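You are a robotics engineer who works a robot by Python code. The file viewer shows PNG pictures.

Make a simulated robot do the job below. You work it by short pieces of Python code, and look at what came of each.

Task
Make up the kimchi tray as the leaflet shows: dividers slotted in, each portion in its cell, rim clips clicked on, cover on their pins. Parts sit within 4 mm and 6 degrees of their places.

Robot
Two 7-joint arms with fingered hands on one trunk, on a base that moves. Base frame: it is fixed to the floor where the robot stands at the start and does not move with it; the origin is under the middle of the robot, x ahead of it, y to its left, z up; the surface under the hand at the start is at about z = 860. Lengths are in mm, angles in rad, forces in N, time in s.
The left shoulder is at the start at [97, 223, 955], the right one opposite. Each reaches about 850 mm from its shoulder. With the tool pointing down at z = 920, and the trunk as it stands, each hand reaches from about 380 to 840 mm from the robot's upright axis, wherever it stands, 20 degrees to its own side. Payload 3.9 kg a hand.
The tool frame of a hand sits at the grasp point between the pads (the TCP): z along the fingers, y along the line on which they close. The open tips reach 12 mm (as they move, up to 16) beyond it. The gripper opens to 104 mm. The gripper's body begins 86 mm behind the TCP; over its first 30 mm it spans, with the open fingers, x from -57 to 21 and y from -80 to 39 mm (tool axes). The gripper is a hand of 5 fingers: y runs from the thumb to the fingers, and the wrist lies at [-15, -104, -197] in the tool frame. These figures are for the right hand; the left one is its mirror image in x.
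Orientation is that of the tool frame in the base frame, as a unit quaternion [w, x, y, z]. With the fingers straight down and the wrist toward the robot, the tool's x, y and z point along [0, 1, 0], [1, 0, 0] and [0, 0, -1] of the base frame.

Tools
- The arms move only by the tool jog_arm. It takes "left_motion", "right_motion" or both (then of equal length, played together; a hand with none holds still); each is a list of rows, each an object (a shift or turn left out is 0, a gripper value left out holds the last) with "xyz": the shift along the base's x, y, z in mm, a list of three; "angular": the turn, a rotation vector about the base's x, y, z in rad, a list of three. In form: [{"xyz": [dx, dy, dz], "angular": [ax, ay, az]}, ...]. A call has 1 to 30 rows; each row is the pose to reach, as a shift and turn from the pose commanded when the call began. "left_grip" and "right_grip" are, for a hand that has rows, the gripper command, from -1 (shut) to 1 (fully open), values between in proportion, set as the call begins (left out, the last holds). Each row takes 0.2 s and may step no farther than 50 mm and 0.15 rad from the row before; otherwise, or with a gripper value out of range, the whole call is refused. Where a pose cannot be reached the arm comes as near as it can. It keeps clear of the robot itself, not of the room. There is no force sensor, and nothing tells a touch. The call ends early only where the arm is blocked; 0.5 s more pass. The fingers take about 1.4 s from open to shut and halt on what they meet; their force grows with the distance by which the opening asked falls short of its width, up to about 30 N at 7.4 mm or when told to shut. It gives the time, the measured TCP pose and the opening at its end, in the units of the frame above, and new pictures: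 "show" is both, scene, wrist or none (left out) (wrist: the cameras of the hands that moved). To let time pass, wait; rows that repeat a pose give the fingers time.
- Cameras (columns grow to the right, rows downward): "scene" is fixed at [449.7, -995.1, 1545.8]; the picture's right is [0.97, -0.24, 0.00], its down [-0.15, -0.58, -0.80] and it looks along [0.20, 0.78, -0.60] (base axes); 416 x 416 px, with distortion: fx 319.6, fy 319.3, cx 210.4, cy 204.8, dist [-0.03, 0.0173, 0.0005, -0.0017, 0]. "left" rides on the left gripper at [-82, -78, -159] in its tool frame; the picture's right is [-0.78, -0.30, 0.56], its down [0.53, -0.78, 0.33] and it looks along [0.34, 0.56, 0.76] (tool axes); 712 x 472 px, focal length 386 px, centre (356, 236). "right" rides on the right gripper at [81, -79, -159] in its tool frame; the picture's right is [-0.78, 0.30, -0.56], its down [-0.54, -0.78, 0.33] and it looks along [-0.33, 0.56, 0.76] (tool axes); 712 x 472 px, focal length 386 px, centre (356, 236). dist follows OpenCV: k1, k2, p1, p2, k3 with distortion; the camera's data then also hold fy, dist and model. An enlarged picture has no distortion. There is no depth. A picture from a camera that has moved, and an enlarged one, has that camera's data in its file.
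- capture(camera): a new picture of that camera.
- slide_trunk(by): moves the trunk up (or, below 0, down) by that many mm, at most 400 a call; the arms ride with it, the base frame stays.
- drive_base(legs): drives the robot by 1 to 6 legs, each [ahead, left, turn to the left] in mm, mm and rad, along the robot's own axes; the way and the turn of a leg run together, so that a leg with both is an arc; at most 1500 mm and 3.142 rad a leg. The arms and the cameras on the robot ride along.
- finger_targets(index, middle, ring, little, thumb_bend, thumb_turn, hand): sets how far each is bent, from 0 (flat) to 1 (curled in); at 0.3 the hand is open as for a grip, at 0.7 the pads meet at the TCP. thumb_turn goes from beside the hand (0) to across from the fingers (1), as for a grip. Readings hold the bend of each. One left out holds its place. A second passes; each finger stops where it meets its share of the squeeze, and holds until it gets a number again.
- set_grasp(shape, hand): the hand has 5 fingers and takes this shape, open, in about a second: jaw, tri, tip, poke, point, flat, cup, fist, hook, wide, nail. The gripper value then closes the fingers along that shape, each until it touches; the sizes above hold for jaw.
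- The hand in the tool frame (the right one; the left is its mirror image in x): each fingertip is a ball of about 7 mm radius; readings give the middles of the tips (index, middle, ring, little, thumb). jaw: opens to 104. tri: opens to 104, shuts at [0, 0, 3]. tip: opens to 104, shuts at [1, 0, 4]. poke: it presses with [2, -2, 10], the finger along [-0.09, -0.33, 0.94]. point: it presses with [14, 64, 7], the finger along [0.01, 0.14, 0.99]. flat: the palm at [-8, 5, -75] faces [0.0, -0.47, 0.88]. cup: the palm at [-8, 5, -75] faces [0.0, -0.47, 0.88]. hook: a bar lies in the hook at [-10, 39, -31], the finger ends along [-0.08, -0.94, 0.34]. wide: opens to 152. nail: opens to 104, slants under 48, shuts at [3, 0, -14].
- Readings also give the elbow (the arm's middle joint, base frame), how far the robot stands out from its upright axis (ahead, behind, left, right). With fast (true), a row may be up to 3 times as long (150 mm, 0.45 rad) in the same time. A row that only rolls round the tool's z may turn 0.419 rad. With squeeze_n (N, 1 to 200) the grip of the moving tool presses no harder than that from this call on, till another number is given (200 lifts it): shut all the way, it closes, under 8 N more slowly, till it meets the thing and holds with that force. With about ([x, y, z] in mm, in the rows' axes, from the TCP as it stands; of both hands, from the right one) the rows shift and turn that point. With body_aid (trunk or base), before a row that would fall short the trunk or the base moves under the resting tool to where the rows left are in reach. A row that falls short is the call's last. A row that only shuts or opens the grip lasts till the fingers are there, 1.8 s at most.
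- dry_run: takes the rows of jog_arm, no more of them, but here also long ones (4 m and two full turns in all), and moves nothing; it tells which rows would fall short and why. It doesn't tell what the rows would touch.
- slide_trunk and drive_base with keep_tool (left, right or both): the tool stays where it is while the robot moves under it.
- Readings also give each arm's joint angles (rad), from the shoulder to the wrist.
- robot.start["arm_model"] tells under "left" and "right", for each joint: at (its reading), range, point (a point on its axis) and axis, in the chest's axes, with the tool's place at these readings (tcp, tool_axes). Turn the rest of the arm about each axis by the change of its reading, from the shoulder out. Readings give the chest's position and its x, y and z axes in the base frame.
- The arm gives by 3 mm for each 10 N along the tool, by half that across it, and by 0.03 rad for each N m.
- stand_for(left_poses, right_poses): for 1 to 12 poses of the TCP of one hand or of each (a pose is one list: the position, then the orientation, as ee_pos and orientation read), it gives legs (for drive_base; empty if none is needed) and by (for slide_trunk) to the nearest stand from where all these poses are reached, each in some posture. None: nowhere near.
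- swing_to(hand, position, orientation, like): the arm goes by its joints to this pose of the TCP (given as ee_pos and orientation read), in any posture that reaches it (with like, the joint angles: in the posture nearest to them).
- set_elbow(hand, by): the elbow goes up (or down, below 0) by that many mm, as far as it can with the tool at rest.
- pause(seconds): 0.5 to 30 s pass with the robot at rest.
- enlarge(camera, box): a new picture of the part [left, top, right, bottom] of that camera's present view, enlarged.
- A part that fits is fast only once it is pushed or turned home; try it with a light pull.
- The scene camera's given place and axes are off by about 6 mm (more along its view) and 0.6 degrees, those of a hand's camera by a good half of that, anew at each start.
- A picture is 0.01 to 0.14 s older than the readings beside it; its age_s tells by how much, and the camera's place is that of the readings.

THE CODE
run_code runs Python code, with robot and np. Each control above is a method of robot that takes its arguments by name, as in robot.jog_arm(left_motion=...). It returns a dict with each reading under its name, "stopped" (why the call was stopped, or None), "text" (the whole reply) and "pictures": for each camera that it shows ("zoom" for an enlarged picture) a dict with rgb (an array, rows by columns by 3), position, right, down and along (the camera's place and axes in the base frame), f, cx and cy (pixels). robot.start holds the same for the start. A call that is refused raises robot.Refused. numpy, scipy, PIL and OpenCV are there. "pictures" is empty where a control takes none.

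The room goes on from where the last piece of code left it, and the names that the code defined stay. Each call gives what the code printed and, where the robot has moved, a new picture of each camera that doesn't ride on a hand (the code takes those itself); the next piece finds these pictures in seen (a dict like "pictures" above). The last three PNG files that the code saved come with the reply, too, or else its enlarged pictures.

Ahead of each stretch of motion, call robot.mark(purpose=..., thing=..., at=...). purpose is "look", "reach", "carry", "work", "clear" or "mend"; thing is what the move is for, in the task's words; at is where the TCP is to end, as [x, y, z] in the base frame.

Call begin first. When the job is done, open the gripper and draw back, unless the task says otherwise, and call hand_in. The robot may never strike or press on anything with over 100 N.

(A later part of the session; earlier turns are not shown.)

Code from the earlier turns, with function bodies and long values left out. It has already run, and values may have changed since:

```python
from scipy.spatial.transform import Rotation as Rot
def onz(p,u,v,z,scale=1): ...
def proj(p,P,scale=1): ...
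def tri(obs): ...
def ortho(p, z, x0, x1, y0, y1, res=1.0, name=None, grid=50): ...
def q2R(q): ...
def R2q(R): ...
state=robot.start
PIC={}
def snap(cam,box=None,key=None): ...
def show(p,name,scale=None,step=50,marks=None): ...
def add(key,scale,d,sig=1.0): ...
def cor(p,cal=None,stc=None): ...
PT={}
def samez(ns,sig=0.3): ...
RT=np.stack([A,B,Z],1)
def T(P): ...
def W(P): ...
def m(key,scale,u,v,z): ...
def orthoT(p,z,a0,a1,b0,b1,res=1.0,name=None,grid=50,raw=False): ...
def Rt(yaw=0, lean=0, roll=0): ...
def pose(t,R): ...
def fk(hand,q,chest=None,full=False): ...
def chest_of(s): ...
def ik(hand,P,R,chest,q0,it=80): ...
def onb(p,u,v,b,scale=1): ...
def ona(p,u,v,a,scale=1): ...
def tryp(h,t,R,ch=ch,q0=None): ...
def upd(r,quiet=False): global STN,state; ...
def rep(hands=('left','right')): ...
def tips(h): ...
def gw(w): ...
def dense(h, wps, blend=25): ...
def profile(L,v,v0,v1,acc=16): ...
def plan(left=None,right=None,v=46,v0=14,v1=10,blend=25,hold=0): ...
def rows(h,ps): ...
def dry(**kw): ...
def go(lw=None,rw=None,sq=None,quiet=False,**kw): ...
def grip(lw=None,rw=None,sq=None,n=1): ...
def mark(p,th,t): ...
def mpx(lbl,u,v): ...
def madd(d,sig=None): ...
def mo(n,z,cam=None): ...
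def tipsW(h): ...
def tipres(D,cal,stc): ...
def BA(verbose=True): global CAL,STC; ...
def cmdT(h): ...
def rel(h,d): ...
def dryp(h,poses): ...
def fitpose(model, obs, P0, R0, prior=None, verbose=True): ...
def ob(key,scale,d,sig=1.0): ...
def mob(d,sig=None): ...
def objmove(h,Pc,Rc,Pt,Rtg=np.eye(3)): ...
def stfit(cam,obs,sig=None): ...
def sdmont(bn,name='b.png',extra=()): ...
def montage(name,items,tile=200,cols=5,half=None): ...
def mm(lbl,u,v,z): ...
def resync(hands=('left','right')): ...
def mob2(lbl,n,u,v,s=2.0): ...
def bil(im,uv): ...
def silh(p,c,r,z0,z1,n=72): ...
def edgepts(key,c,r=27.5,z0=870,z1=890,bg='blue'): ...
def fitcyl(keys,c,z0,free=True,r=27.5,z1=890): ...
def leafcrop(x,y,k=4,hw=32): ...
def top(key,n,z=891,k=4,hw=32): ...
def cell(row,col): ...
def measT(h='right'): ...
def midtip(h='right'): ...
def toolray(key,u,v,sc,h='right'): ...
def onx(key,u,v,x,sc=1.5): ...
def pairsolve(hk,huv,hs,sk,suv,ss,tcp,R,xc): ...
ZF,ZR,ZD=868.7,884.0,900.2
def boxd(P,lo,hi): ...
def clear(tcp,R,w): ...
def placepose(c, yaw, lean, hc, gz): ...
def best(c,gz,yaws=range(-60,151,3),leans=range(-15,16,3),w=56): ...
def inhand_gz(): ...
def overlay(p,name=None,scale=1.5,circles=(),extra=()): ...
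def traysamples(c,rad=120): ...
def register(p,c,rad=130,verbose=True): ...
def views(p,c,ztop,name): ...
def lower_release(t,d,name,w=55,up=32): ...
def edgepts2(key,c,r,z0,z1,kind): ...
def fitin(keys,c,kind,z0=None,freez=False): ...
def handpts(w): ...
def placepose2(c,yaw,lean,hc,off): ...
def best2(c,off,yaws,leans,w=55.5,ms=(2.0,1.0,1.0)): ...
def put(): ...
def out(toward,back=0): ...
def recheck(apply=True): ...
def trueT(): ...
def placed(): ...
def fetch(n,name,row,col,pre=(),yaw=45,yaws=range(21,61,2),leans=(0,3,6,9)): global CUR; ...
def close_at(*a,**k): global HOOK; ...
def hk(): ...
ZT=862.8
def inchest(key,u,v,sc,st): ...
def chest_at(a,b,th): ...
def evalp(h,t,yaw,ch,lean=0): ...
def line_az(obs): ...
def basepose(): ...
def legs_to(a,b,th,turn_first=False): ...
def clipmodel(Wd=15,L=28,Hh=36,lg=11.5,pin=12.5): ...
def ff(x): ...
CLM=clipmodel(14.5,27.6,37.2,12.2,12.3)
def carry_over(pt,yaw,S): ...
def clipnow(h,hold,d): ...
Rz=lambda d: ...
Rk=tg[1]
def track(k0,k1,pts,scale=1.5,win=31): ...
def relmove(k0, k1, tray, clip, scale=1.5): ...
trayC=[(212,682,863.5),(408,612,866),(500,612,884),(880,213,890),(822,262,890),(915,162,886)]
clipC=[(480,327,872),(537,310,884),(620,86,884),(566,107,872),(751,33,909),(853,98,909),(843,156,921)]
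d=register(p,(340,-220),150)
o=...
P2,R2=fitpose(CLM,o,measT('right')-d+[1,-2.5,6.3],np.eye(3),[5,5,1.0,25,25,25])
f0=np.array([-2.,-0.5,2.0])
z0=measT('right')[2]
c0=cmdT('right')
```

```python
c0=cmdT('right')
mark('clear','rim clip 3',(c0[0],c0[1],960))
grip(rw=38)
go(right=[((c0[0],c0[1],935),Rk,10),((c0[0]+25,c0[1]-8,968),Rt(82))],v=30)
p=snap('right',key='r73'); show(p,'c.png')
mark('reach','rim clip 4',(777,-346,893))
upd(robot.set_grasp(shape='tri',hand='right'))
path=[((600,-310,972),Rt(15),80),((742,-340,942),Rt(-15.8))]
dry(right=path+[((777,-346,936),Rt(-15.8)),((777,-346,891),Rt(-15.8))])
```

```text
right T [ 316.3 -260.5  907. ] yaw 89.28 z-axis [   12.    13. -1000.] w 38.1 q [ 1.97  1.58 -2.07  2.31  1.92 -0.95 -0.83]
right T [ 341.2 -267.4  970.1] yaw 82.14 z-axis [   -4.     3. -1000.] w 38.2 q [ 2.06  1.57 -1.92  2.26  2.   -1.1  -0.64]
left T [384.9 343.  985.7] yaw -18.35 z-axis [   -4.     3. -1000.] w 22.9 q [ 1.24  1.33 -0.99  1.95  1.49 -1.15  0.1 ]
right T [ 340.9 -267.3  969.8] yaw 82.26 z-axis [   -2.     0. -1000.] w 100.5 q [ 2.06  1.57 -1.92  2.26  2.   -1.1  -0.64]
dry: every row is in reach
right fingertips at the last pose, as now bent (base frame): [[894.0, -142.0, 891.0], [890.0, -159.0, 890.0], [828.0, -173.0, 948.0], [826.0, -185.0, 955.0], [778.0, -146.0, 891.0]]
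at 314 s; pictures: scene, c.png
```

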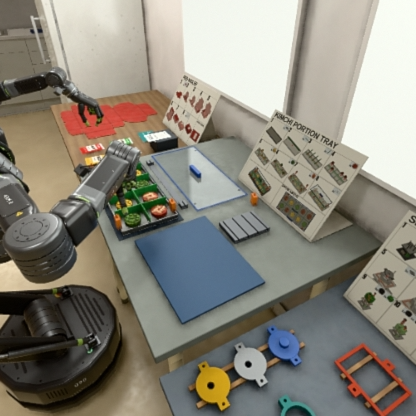

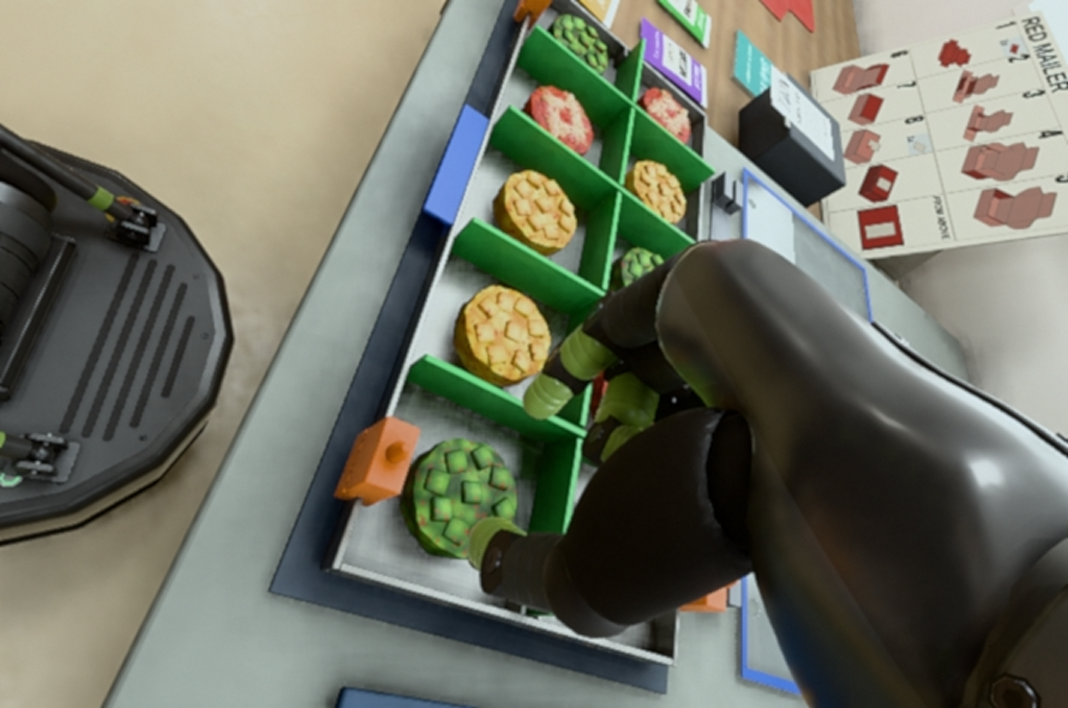

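```python
go(right=path,rw=26)
p=snap('right',key='r74'); show(p,'a.png')
u,v=proj(cor(p),W((777,-348,888))); print(u,v)
show(snap('right',(u-70,v-55,u+70,v+55),'r74z'),'b.png'); print(measT('right')-cmdT('right'))
```

```text
right T [ 739.  -341.6  944.5] yaw -15.67 z-axis [    4.     0. -1000.] w 25.0 q [ 1.84  0.68 -2.04  0.94  1.43 -0.9   0.85]
314.81845045216863 268.4409985660778
[-3.03 -1.62  2.5 ]
at 318 s; pictures: scene, a.png, b.png
```

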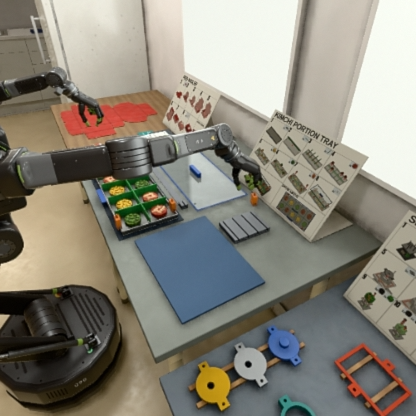

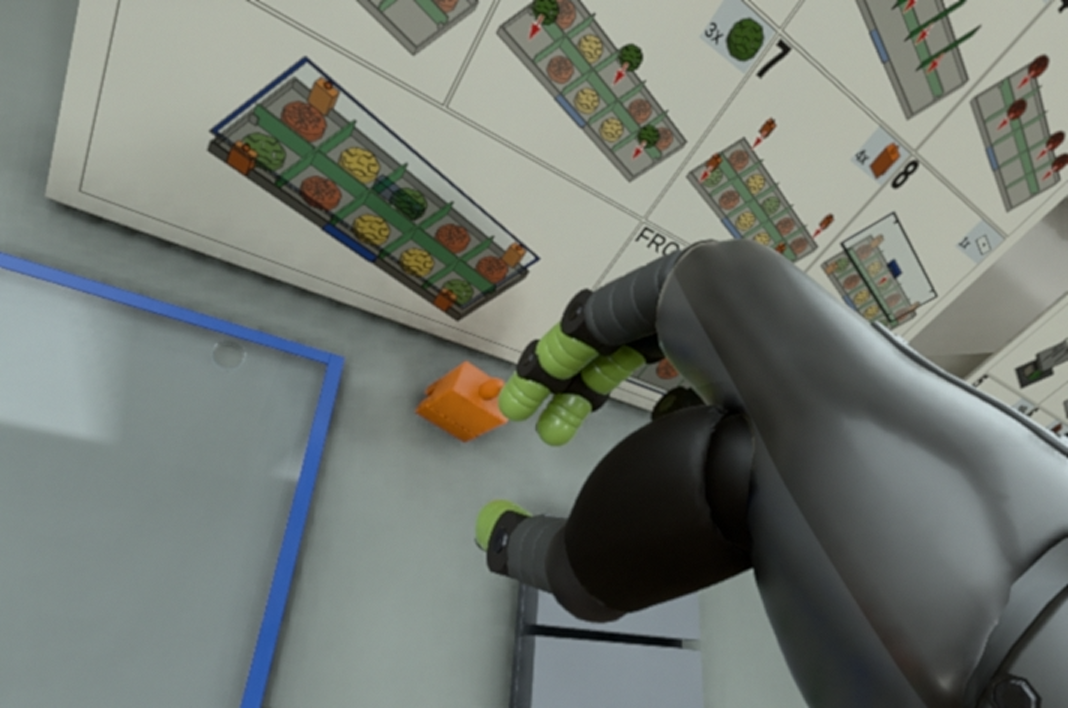

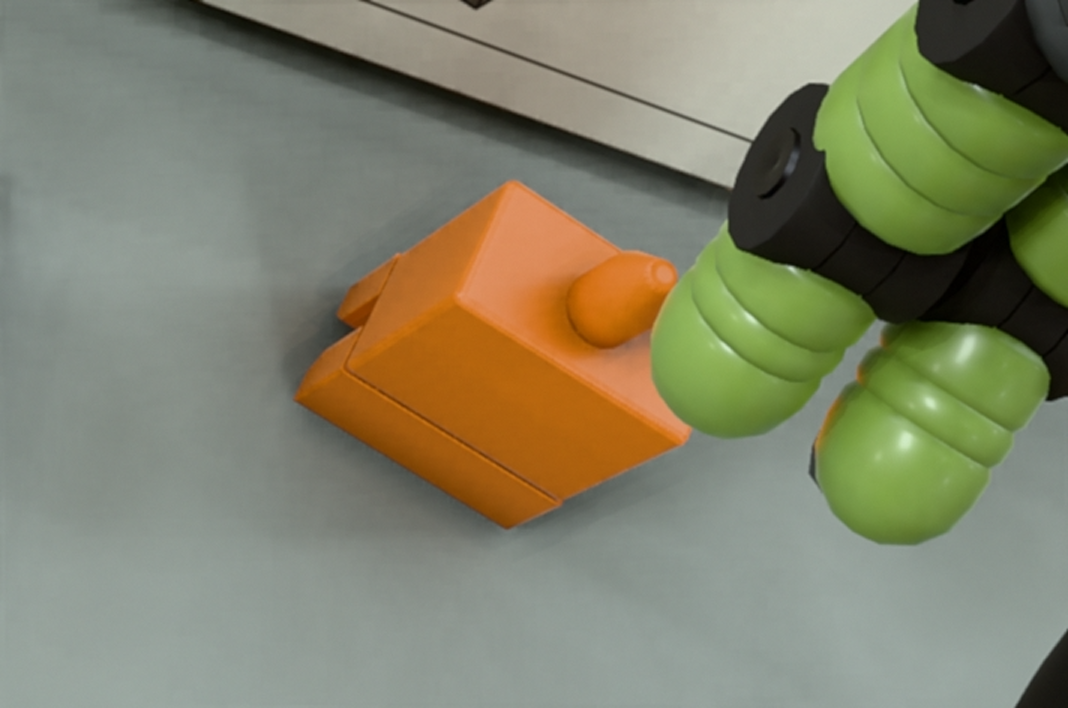

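```python
o=ob('r74z',1.5,dict(tFL=(513,177), tNL=(454,299), tNR=(686,446), mNL=(343,368), mNR=(561,505), bNL=(294,401), bNR=(508,529), mFL=(401,254), pin=(660,275)),1.2)
PA,RA=fitpose(CLM,o,np.array([777,-348,899.]),Rz(-15.8),[8,8,1.5,2,2,45]); yA=np.degrees(Rot.from_matrix(RA).as_rotvec())[2]; print(yA)
gA=PA+Rz(yA)@np.array([0.8,2.0,-6.5]); print(gA)
c=gA-np.array([-1.2,-0.8,1.2]); R=Rt(yA)
dry(right=[((c[0],c[1],937),R,12),(tuple(c),R)])
print(m('r74',1.5,343,357,866.2),m('r74',1.5,229,354,865.8),m('r74',1.5,48,200,ZT))
```

```text
pos [ 777.98 -347.57  900.5 ] rot deg (a,b,z) [-0.22  0.21 -0.87] sd [0.39 0.42 0.86 0.43 0.44 0.57] res [1.  0.8 0.7 0.3 0.5 0.9 0.2 0.9 1.6]
-16.67284266840874
[ 779.32 -345.88  894.  ]
dry: every row is in reach
right fingertips at the last pose, as now bent (base frame): [[859.0, -138.0, 891.0], [858.0, -156.0, 891.0], [831.0, -171.0, 950.0], [829.0, -182.0, 957.0], [818.0, -145.0, 892.0]]
[ 789.3 -294.8  866.2] [ 776.7 -253.1  865.8] [ 815.6 -181.7  862.8]
at 318 s; pictures: scene
```

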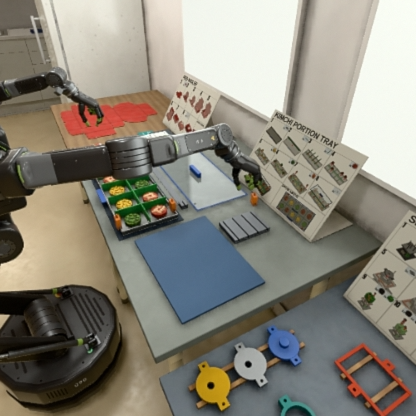

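```python
go(right=[((c[0],c[1],937),R,12),(tuple(c),R)],v=30)
print(measT('right'),state['right_fingertips'])
show(snap('right',(250,220,430,400),'r75z'),'a.png')
```

```text
right T [ 778.4 -344.3  895.8] yaw -16.32 z-axis [    0.     0. -1000.] w 25.0 q [ 1.63  0.48 -1.92  0.48  1.54 -0.84  0.59]
[ 778.41 -344.27  895.8 ] [[9.1, 19.6, 4.2], [-9.6, 20.7, 4.4], [-24.7, -6.8, -55.3], [-36.0, -8.2, -62.3], [0.5, -20.9, 3.2]]
at 319 s; pictures: scene, a.png
```

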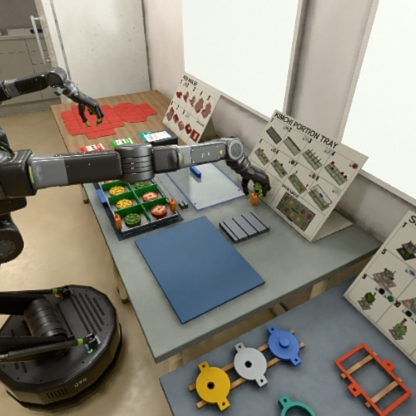

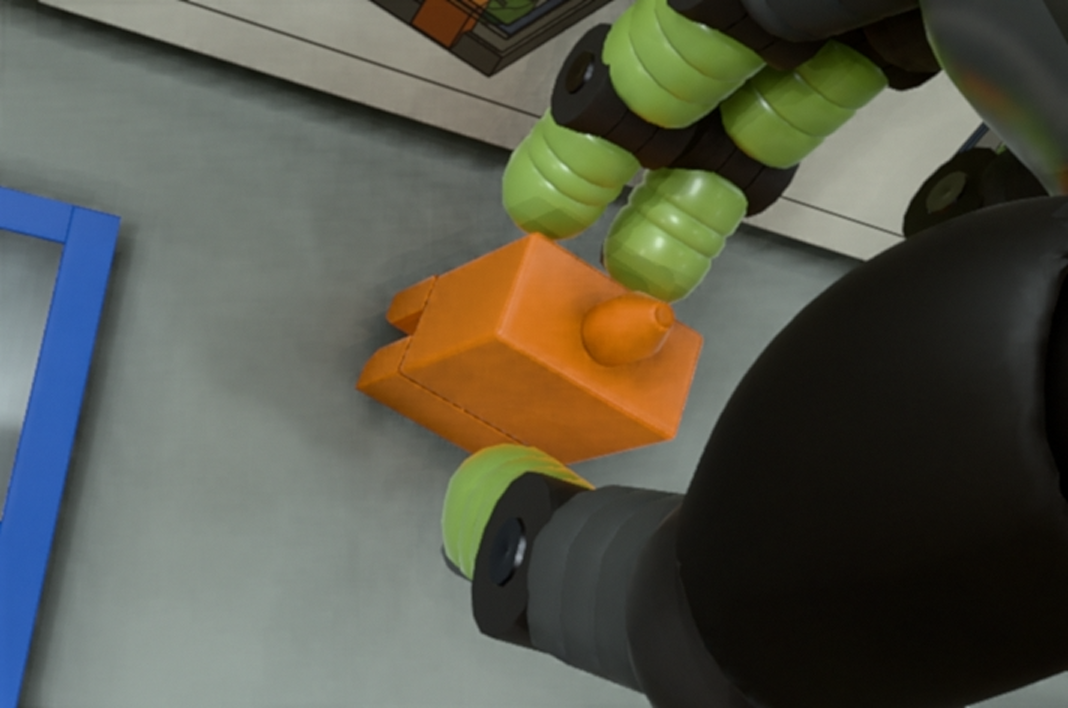

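```python
o=ob('r75z',1.5,dict(tFL=(535,231), tNL=(497,335), tNR=(675,440), tFR=(706,339), mNL=(398,371), bNL=(356,387), mFL=(438,276), pin=(664,315)),1.2)
P2,R2=fitpose(CLM,o,PA,RA,[8,8,1.5,2,2,45])
Rn=RT.T@q2R(state['right_orientation']); e=Rn.T@(P2-measT('right')); print('clip in tool',e)
tg=measT('right')+Rn@(e-np.array([-1.2,-1.2,-6.8])); print(tg-measT('right'))
close_at(tg,8.5,18); print(state['right_fingertips'])
show(snap('right',(250,220,430,400),'r76z'),'a.png')
```

```text
pos [ 778.36 -346.14  900.04] rot deg (a,b,z) [ 0.15 -0.18  0.24] sd [0.27 0.48 0.76 0.69 0.61 0.81] res [0.4 0.5 0.6 0.8 0.4 0.4 0.1 0.5]
clip in tool [-1.81  0.48 -4.24]
[ 1.44 -1.06 -2.56]
corr [ 1.4 -1.1 -2.6]
right T [ 780.  -345.5  891.9] yaw -16.32 z-axis [    0.     0. -1000.] w 11.9 q [ 1.62  0.47 -1.91  0.44  1.55 -0.83  0.56]
[[8.7, 10.8, 3.6], [-9.1, 12.0, 3.4], [-25.1, -6.7, -59.2], [-35.9, -8.2, -64.6], [0.0, -13.0, 2.4]]
at 320 s; pictures: scene, a.png
```

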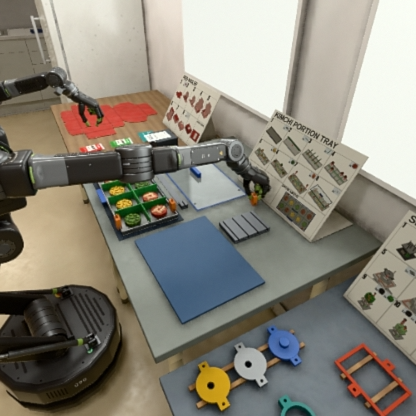

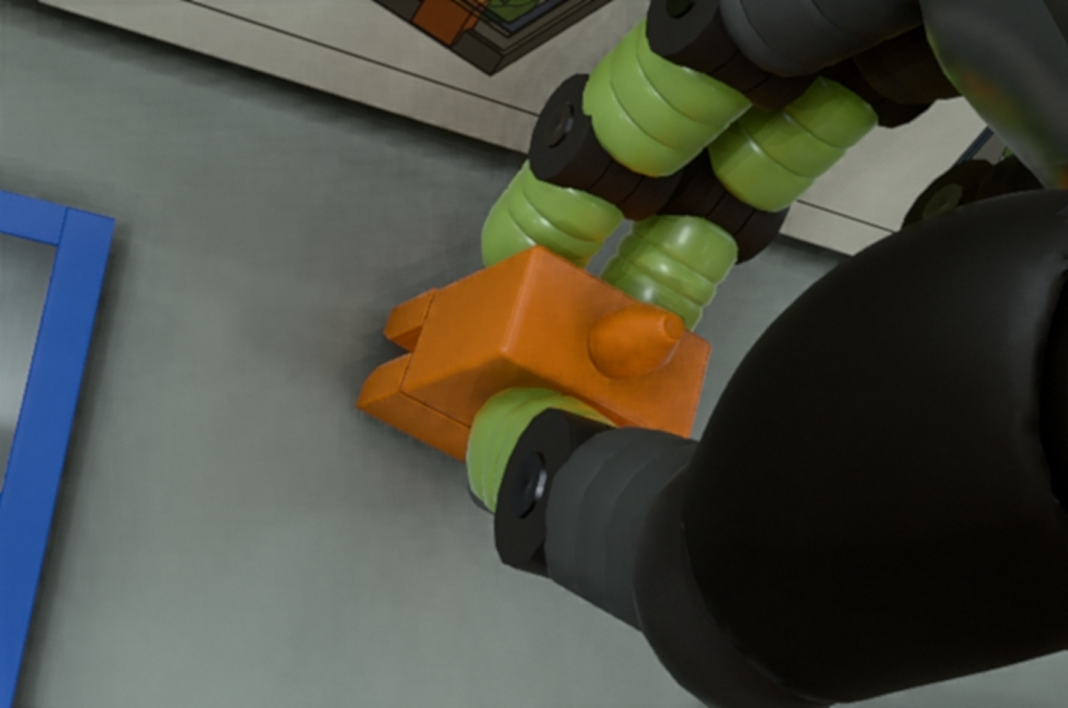

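```python
mark('carry','rim clip 4',(502.5,108.5,902))
c0=cmdT('right')
path=[((c0[0]-3,c0[1],952),None,25),((530,70,958),Rt(0),25),((503,108.5,934),Rt(0))]
dry(right=path); go(right=path)
p=snap('right',key='r77'); d=register(p,(470,60),150); overlay(p,'c.png')
show(snap('right',(270,260,405,360),'r77y'),'a.png'); print(measT('right')-cmdT('right'),state['right_fingertips'])
```

```text
dry: every row is in reach
right fingertips at the last pose, as now bent (base frame): [[468.0, 237.0, 933.0], [473.0, 221.0, 934.0], [459.0, 200.0, 995.0], [460.0, 189.0, 1001.0], [447.0, 223.0, 935.0]]
right T [499.9 107.9 936.2] yaw 0.01 z-axis [   -2.     3. -1000.] w 11.8 q [ 1.95 -0.02 -2.    1.46  1.27 -1.24  1.76]
tray seen shifted by [ 2.2  3.8 -0.4] score 17.2
[-3.06 -0.64  2.2 ] [[9.2, 10.8, 4.3], [-9.1, 12.0, 3.4], [-24.8, -3.9, -66.0], [-37.4, -5.3, -71.7], [0.0, -13.0, 2.4]]
at 324 s; pictures: scene, c.png, a.png
```

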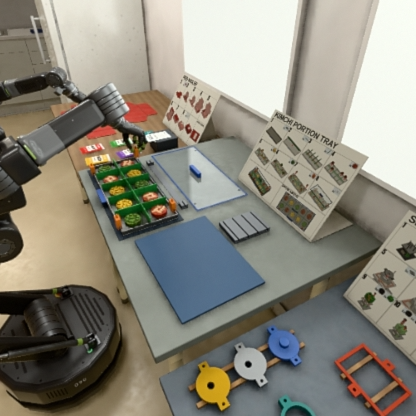

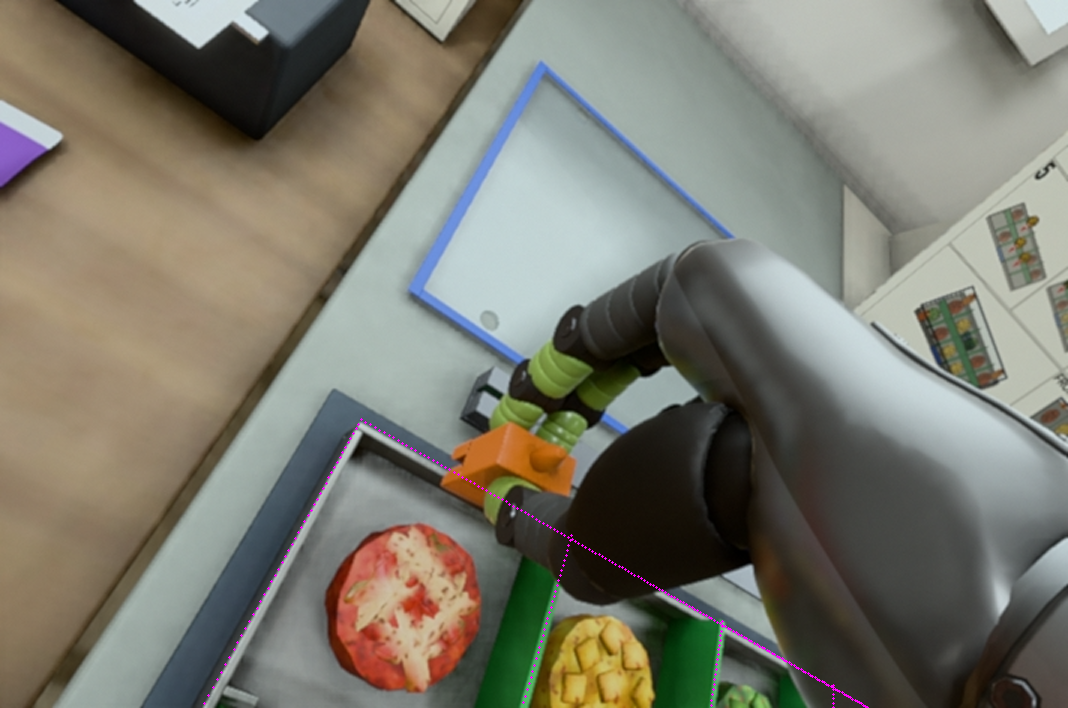

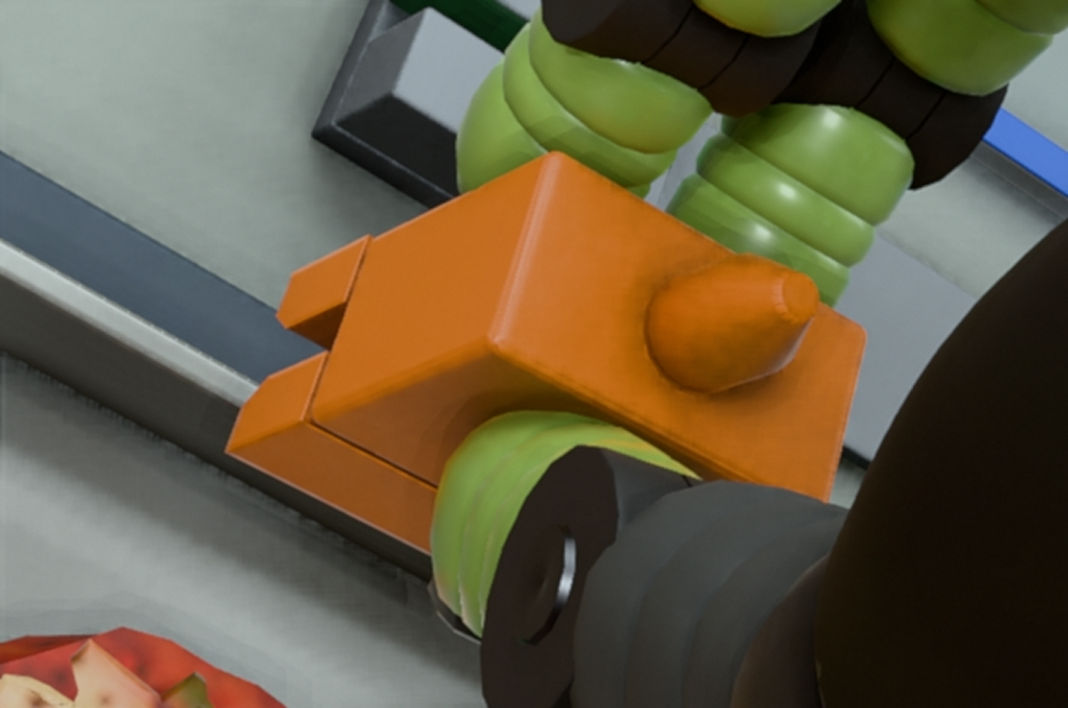

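```python
Tt=measT('right')-d
o=ob('r77y',1.5,dict(tFL=(554,148), tNL=(493,346), tFR=(869,329), mNL=(304,421), bNL=(225,452), mFL=(372,235), pin=(798,296)),1.5)
Pp,Rp=fitpose(CLM,o,Tt+[-1,-1.2,8],np.eye(3),[5,5,1.5,25,25,25]); print(Pp-Tt)
print(m('r77',1.5,361,421,ZR))
tg=objmove('right',Pp,Rp,(501.8,106.8,925.5)); print(tg[0],cmdT('right')); Rk=tg[1]
go(right=[tg],v=20,hold=1)
p=snap('right',key='r78'); d=register(p,(470,60),150)
show(snap('right',(270,260,405,360),'r78y'),'a.png'); show(snap('right',(215,260,335,340),'r78x'),'b.png'); print(measT('right')-cmdT('right'),state['right_fingertips'])
```

```text
pos [496.77 103.52 944.41] rot deg (a,b,z) [0.2  1.72 2.63] sd [0.32 0.32 0.64 0.54 0.5  0.62] res [0.5 0.8 0.2 0.7 0.8 1.5 1.6]
[-1.01 -0.56  7.83]
[502.8 148.  884. ]
(np.float64(508.5588135836653), np.float64(111.4416890734006), np.float64(915.2643024752276)) [503.  108.5 934. ]
right T [505.4 111.1 919. ] yaw -2.44 z-axis [   28.    -1. -1000.] w 11.9 q [ 1.88 -0.04 -1.98  1.42  1.19 -1.29  1.81]
tray seen shifted by [ 0.5  4.8 -0.7] score 14.2
[-3.16 -0.31  3.74] [[9.2, 10.8, 4.3], [-9.1, 12.0, 3.4], [-24.8, -3.9, -66.0], [-37.4, -5.3, -71.7], [-0.9, -12.6, 2.0]]
at 325 s; pictures: scene, a.png, b.png
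```

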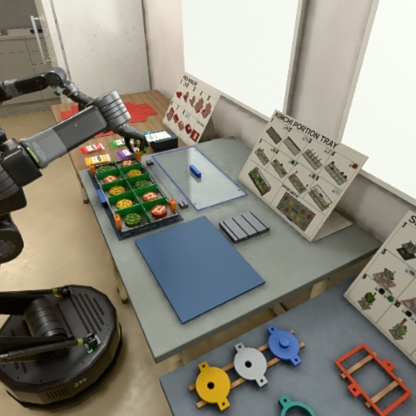

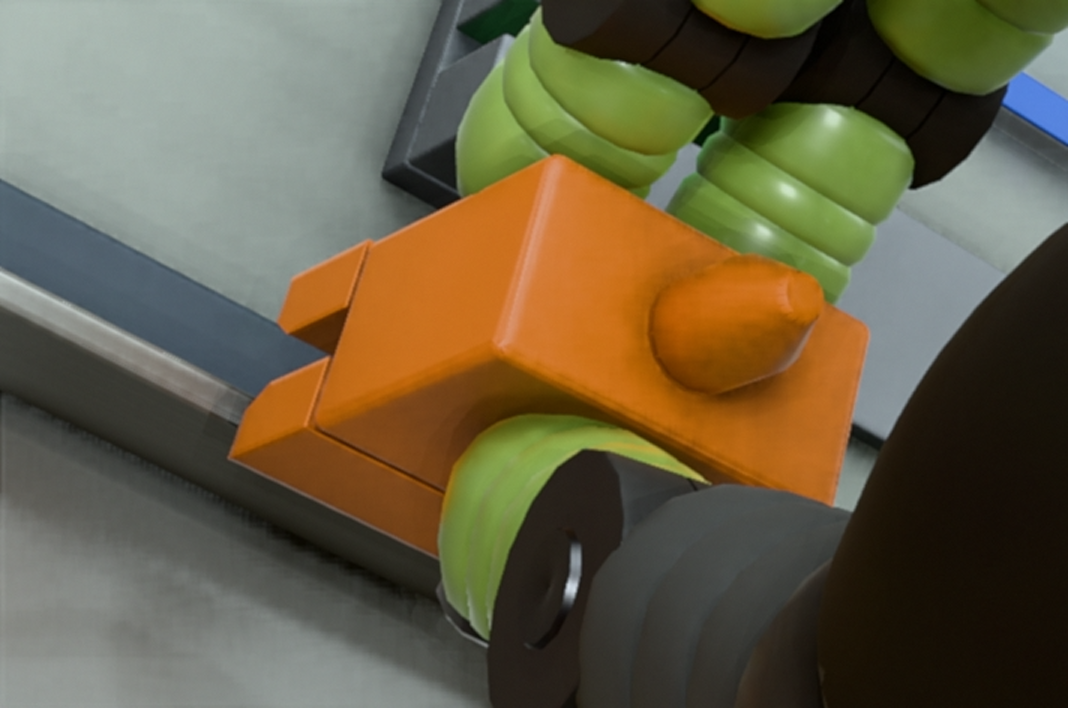

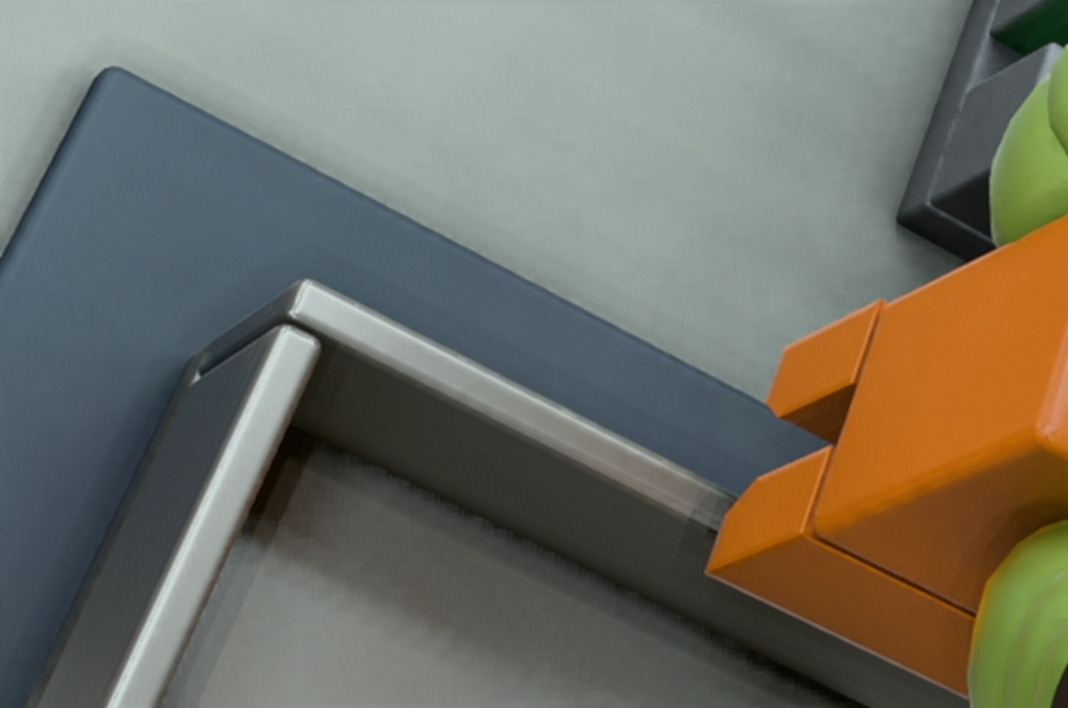

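```python
o=ob('r78y',1.5,dict(tFL=(555,151), tNL=(497,350), tFR=(873,328), mNL=(308,427), bNL=(229,458), mFL=(373,239), pin=(803,297)),1.5)
P2,R2=fitpose(CLM,o,measT('right')-d+[-1.5,-1.2,7.8],np.eye(3),[5,5,1.0,25,25,25]); print(P2-(measT('right')-d)); zb=P2[2]-37.2
for u,v in [(303,277),(288,316),(280,323),(600,428),(585,462),(730,492),(712,527)]: print('rim',(u,v),m('r78x',1.5,u,v,ZR))
for u,v in [(784,348),(766,401),(726,514),(705,572)]: print('leg',(u,v),m('r78x',1.5,u,v,zb))
for u,v in [(857,384),(835,445)]: print('roof',(u,v),m('r78x',1.5,u,v,zb+12.2))
```

```text
pos [503.12 106.49 926.7 ] rot deg (a,b,z) [-0.    0.    0.77] sd [0.3  0.31 0.59 0.53 0.49 0.62] res [0.3 1.  0.4 0.8 0.6 1.3 1.4]
[-1.81  0.2   7.05]
rim (303, 277) [502.7 147.8 884. ]
rim (288, 316) [500.2 147.6 884. ]
rim (280, 323) [499.6 147.9 884. ]
rim (600, 428) [502.7 127.7 884. ]
rim (585, 462) [500.4 127.8 884. ]
rim (730, 492) [502.8 118.5 884. ]
rim (712, 527) [500.3 118.8 884. ]
leg (784, 348) [510.3 120.5 889.5]
leg (766, 401) [506.7 120.4 889.5]
leg (726, 514) [499.3 120.3 889.5]
leg (705, 572) [495.6 120.3 889.5]
roof (857, 384) [504.9 120.2 901.7]
roof (835, 445) [501.  120.2 901.7]
at 325 s; pictures: none, as the robot has not moved
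```

```python
tg=objmove('right',P2,R2,(501.65,106.5,923.5)); Rk=tg[1]; c1=np.array(tg[0]); f0=np.array([-3.1,-0.4,3.0])
mark('work','rim clip 4',c1+[0,0,-14.5])
go(right=[(tuple(c1),Rk,1),(tuple(c1+[0,0,-23.3]),Rk)],v=5,v0=3,v1=3,hold=2)
z0=measT('right')[2]; print('deflection',z0-cmdT('right')[2]-f0[2],state['right_fingertips']); snap('right',(215,255,395,350),'r79x'); snap('right',(270,280,340,330),'r79y')
show(PIC['r79x'],'a.png'); show(PIC['r79y'],'b.png')
```

```text
right T [503.3 113.  901.3] yaw -3.25 z-axis [  34.    0. -999.] w 12.3 q [ 1.71 -0.01 -1.84  1.4   1.   -1.4   1.77]
deflection 9.5356195007638 [[8.7, 10.8, 4.1], [-8.2, 12.2, 2.4], [-24.8, -3.9, -66.0], [-37.4, -5.3, -71.7], [-0.9, -12.6, 2.0]]
at 327 s; pictures: scene, a.png, b.png
```

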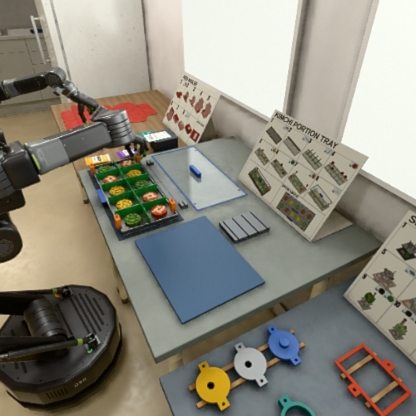

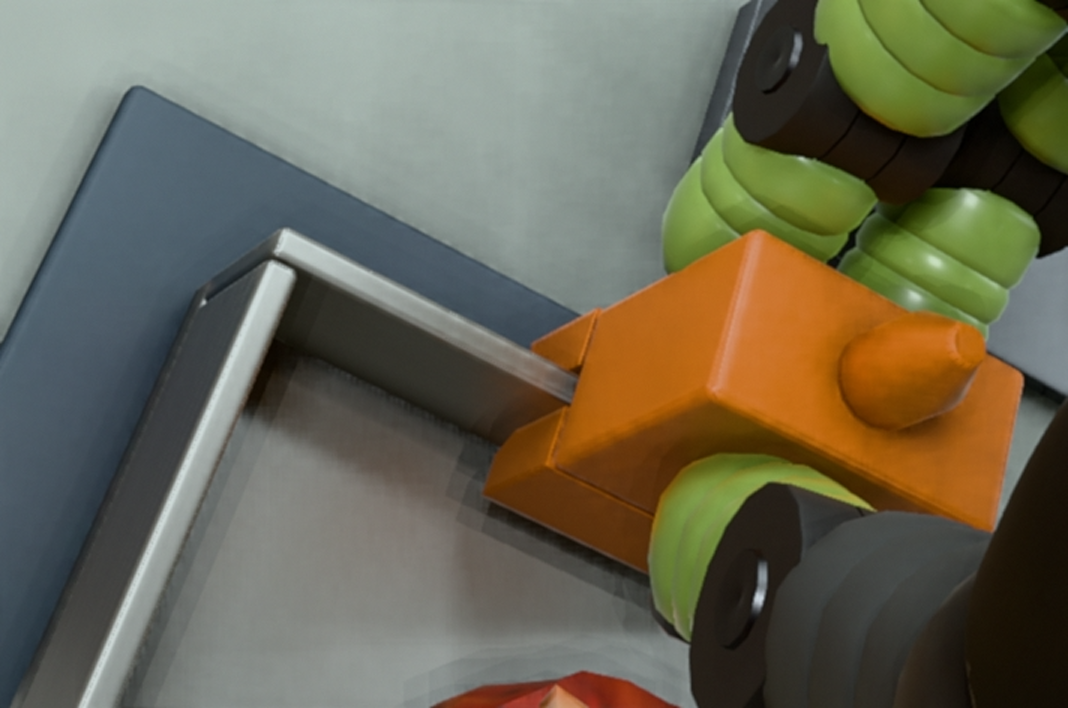

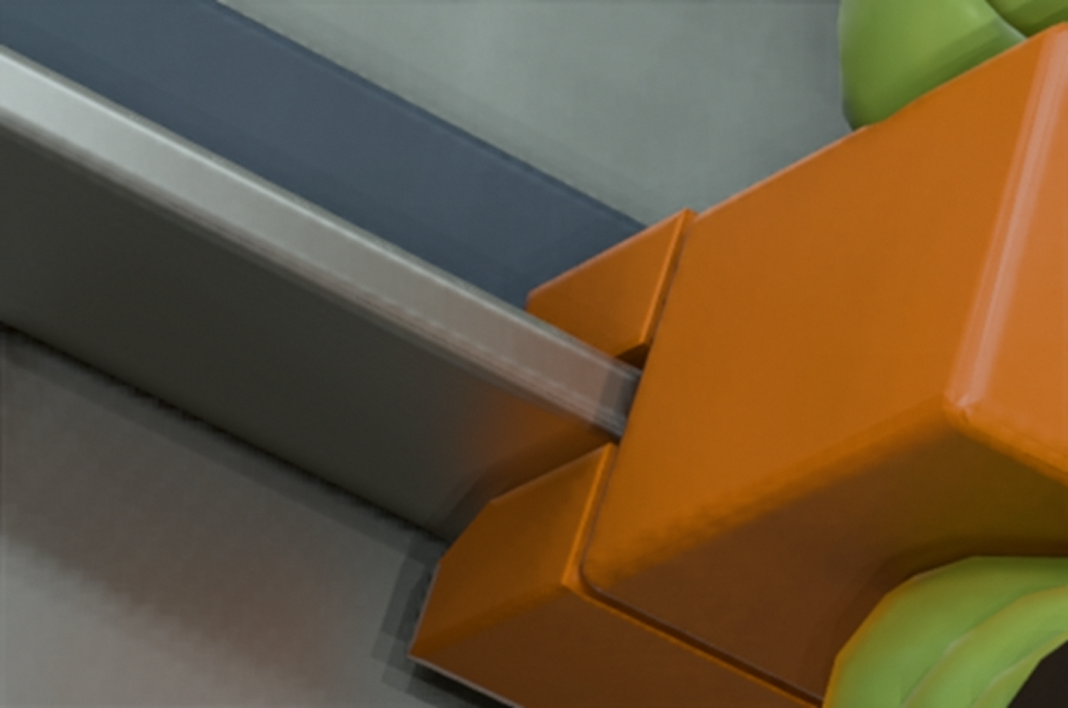

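```python
c0=cmdT('right')
go(right=[((c0[0],c0[1],z0-f0[2]+2.6),Rk)],v=5,v0=5,v1=1.5,hold=1)
print(measT('right')-cmdT('right')-f0,measT('right')[2]-z0,state['right_fingertips'])
snap('right',(215,255,395,350),'r80x'); snap('right',(270,280,340,330),'r80y'); show(PIC['r80x'],'a.png'); show(PIC['r80y'],'b.png')
relmove.c=(501.6,107,884)
trayA=[(137,87,863.5),(283,231,884),(203,300,868),(293,268,884),(585,672,886)]
clipA=[(484,494,872),(598,310,884),(566,407,884),(757,231,909),(709,393,909),(1022,373,909),(968,345,921)]
relmove('r79x','r80x',trayA,clipA)
```

```text
right T [505.2 110.8 902.9] yaw -3.09 z-axis [   28.    -4. -1000.] w 11.5 q [ 1.72 -0.01 -1.83  1.41  1.02 -1.42  1.77]
[ 1.15 -0.21 -1.  ] 1.6000000000000227 [[9.0, 11.2, 3.9], [-9.1, 11.4, 2.6], [-24.8, -3.9, -66.0], [-37.4, -5.3, -71.7], [-0.4, -14.0, 2.0]]
  move [ 0.31  0.29 -1.54] rot [ 0.29 -0.38 -0.04] sd [0.09 0.05 0.2 ] res 0.3 ncc 0.99
  move [ 0.35  0.25 -1.44] rot [ 0.49 -1.5   0.31] sd [0.11 0.1  0.19] res 12.8 ncc 0.78
clip against tray [ 0.04 -0.04  0.1 ]
at 328 s; pictures: scene, a.png, b.png
```

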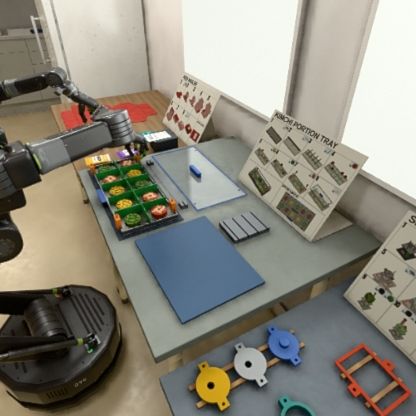

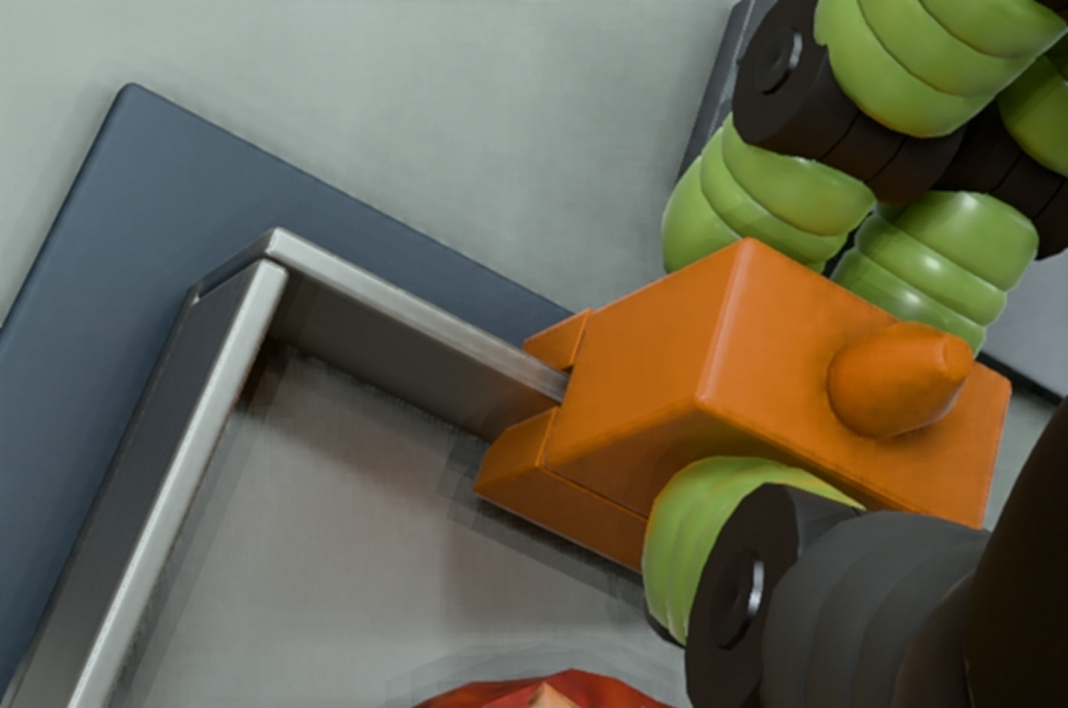

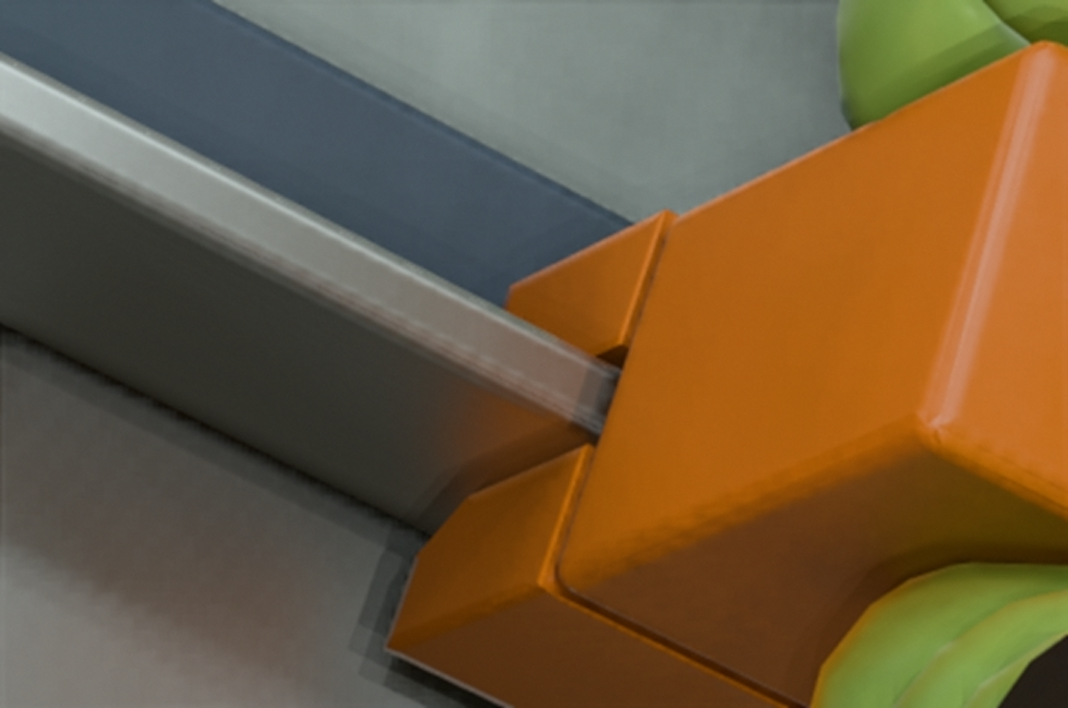

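```python
go(right=[(rel('right',(0,0,1.1)),Rk)],v=1.1,v0=1.1,v1=1.1,hold=1)
print(measT('right')-cmdT('right')-f0,measT('right')[2]-z0,state['right_fingertips'])
snap('right',(215,255,395,350),'r81x'); snap('right',(270,280,340,330),'r81y'); show(PIC['r81y'],'b.png')
relmove('r79x','r81x',trayA,clipA)
relmove('r80x','r81x',[(u-7,v,z) for u,v,z in trayA],[(u-11,v+3,z) for u,v,z in clipA])
```

```text
right T [505.3 111.1 903.1] yaw -3.09 z-axis [   28.    -4. -1000.] w 11.6 q [ 1.72 -0.01 -1.83  1.41  1.02 -1.42  1.77]
[ 1.22  0.08 -1.9 ] 1.8000000000000682 [[7.5, 11.0, 4.0], [-9.1, 11.4, 2.6], [-24.8, -3.9, -66.0], [-37.4, -5.3, -71.7], [-0.8, -13.9, 2.7]]
  move [ 0.23  0.02 -1.72] rot [ 0.22 -0.42 -0.06] sd [0.09 0.05 0.2 ] res 0.8 ncc 0.98
  move [ 0.18  0.07 -1.42] rot [ 0.39 -1.43  0.35] sd [0.12 0.11 0.21] res 9.4 ncc 0.76
clip against tray [-0.04  0.05  0.3 ]
  move [-0.1  -0.24 -0.04] rot [-0.1  -0.04  0.01] sd [0.08 0.05 0.19] res 0.6 ncc 0.98
  move [-0.33 -0.04  0.24] rot [ 0.11  0.02 -0.16] sd [0.1  0.11 0.24] res 18.4 ncc 0.83
clip against tray [-0.23  0.2   0.27]
at 329 s; pictures: scene, b.png
```

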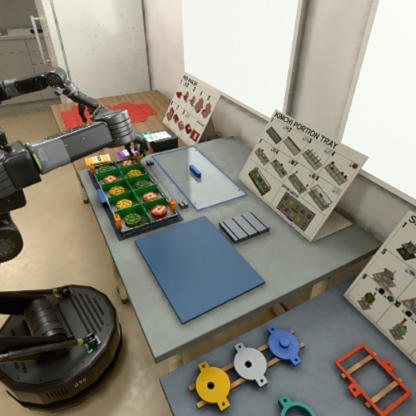

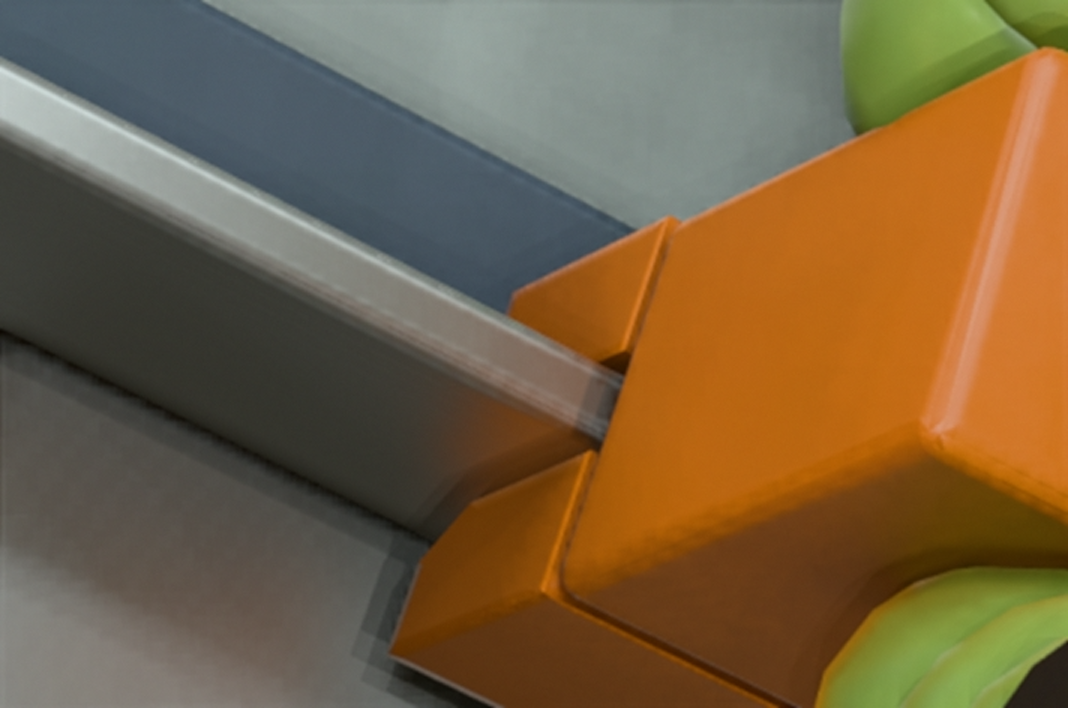

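```python
z1=measT('right')[2]; c0=cmdT('right')
mark('clear','rim clip 4',(c0[0],c0[1],950))
grip(rw=26); print('spring',measT('right')[2]-z1)
snap('right',(215,255,395,350),'r82x'); show(snap('right',(270,280,340,330),'r82y'),'b.png')
relmove('r81x','r82x',[(u-7,v+1,z) for u,v,z in trayA],[(u-11,v+4,z) for u,v,z in clipA[:3]+clipA[-1:]])
print({k:T(v).round(1) for k,v in PT.items() if k[0]=='h' or k[:2]=='cv'})
```

```text
right T [503.8 112.6 905. ] yaw -3.09 z-axis [   28.    -4. -1000.] w 26.8 q [ 1.72 -0.01 -1.83  1.41  1.02 -1.42  1.77]
spring 1.8999999999999773
  move [ 0.16  0.09 -2.17] rot [-0.08  0.11  0.08] sd [0.08 0.05 0.2 ] res 0.5 ncc 0.96
  move [ 0.07  0.23 -1.91] rot [ 0.08 -0.32  0.39] sd [0.28 0.25 0.65] res 0.2 ncc 0.74
clip against tray [-0.09  0.14  0.26]
{'cvFR': array([ 789.9, -295.5,  865.9]), 'cvNR': array([ 578.5, -295.9,  865.7]), 'hFL': array([690.7, -29.6, 886.2]), 'hFR': array([ 691.1, -107.6,  886.3]), 'hNL': array([676.9, -29.8, 886.2]), 'hNR': array([ 677.3, -107.7,  886.2])}
at 330 s; pictures: scene, b.png
```

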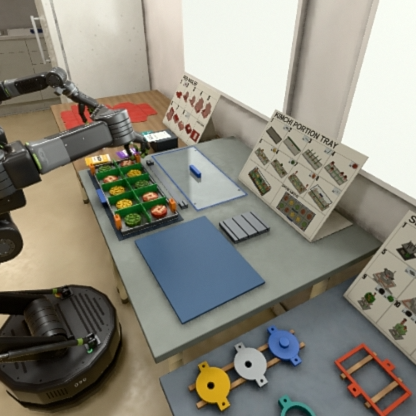

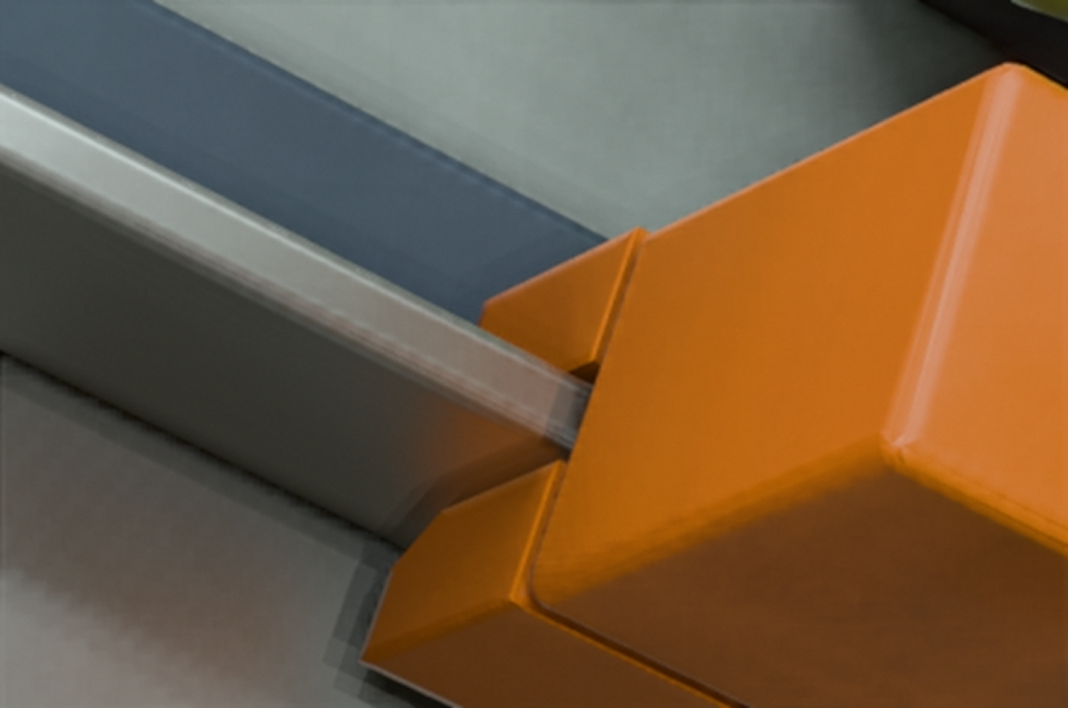

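```python
c0=cmdT('right')
mark('reach','cover',(684,-68,881))
path=[((c0[0],c0[1],945),None,18),((560,55,955),Rt(0),40),((655,-68,925),Rt(0))]
dry(right=path); go(right=path,v0=10)
p=snap('right',key='r83'); show(p,'a.png')
u,v=proj(cor(p),W((684,-68,880))); print(u,v)
show(snap('right',(u-130,v-90,u+110,v+70),'r83z'),'b.png'); print(measT('right')-cmdT('right'))
```

```text
dry: every row is in reach
right fingertips at the last pose, as now bent (base frame): [[667.0, 105.0, 924.0], [672.0, 88.0, 924.0], [650.0, 66.0, 983.0], [651.0, 54.0, 991.0], [630.0, 87.0, 925.0]]
right T [653.6 -68.  925.5] yaw 0.17 z-axis [   -3.     0. -1000.] w 26.8 q [ 1.72  0.41 -1.8   1.29  1.09 -1.12  1.22]
323.75203272060395 276.3152634194359
[-1.36 -0.02  0.5 ]
at 333 s; pictures: scene, a.png, b.png
```

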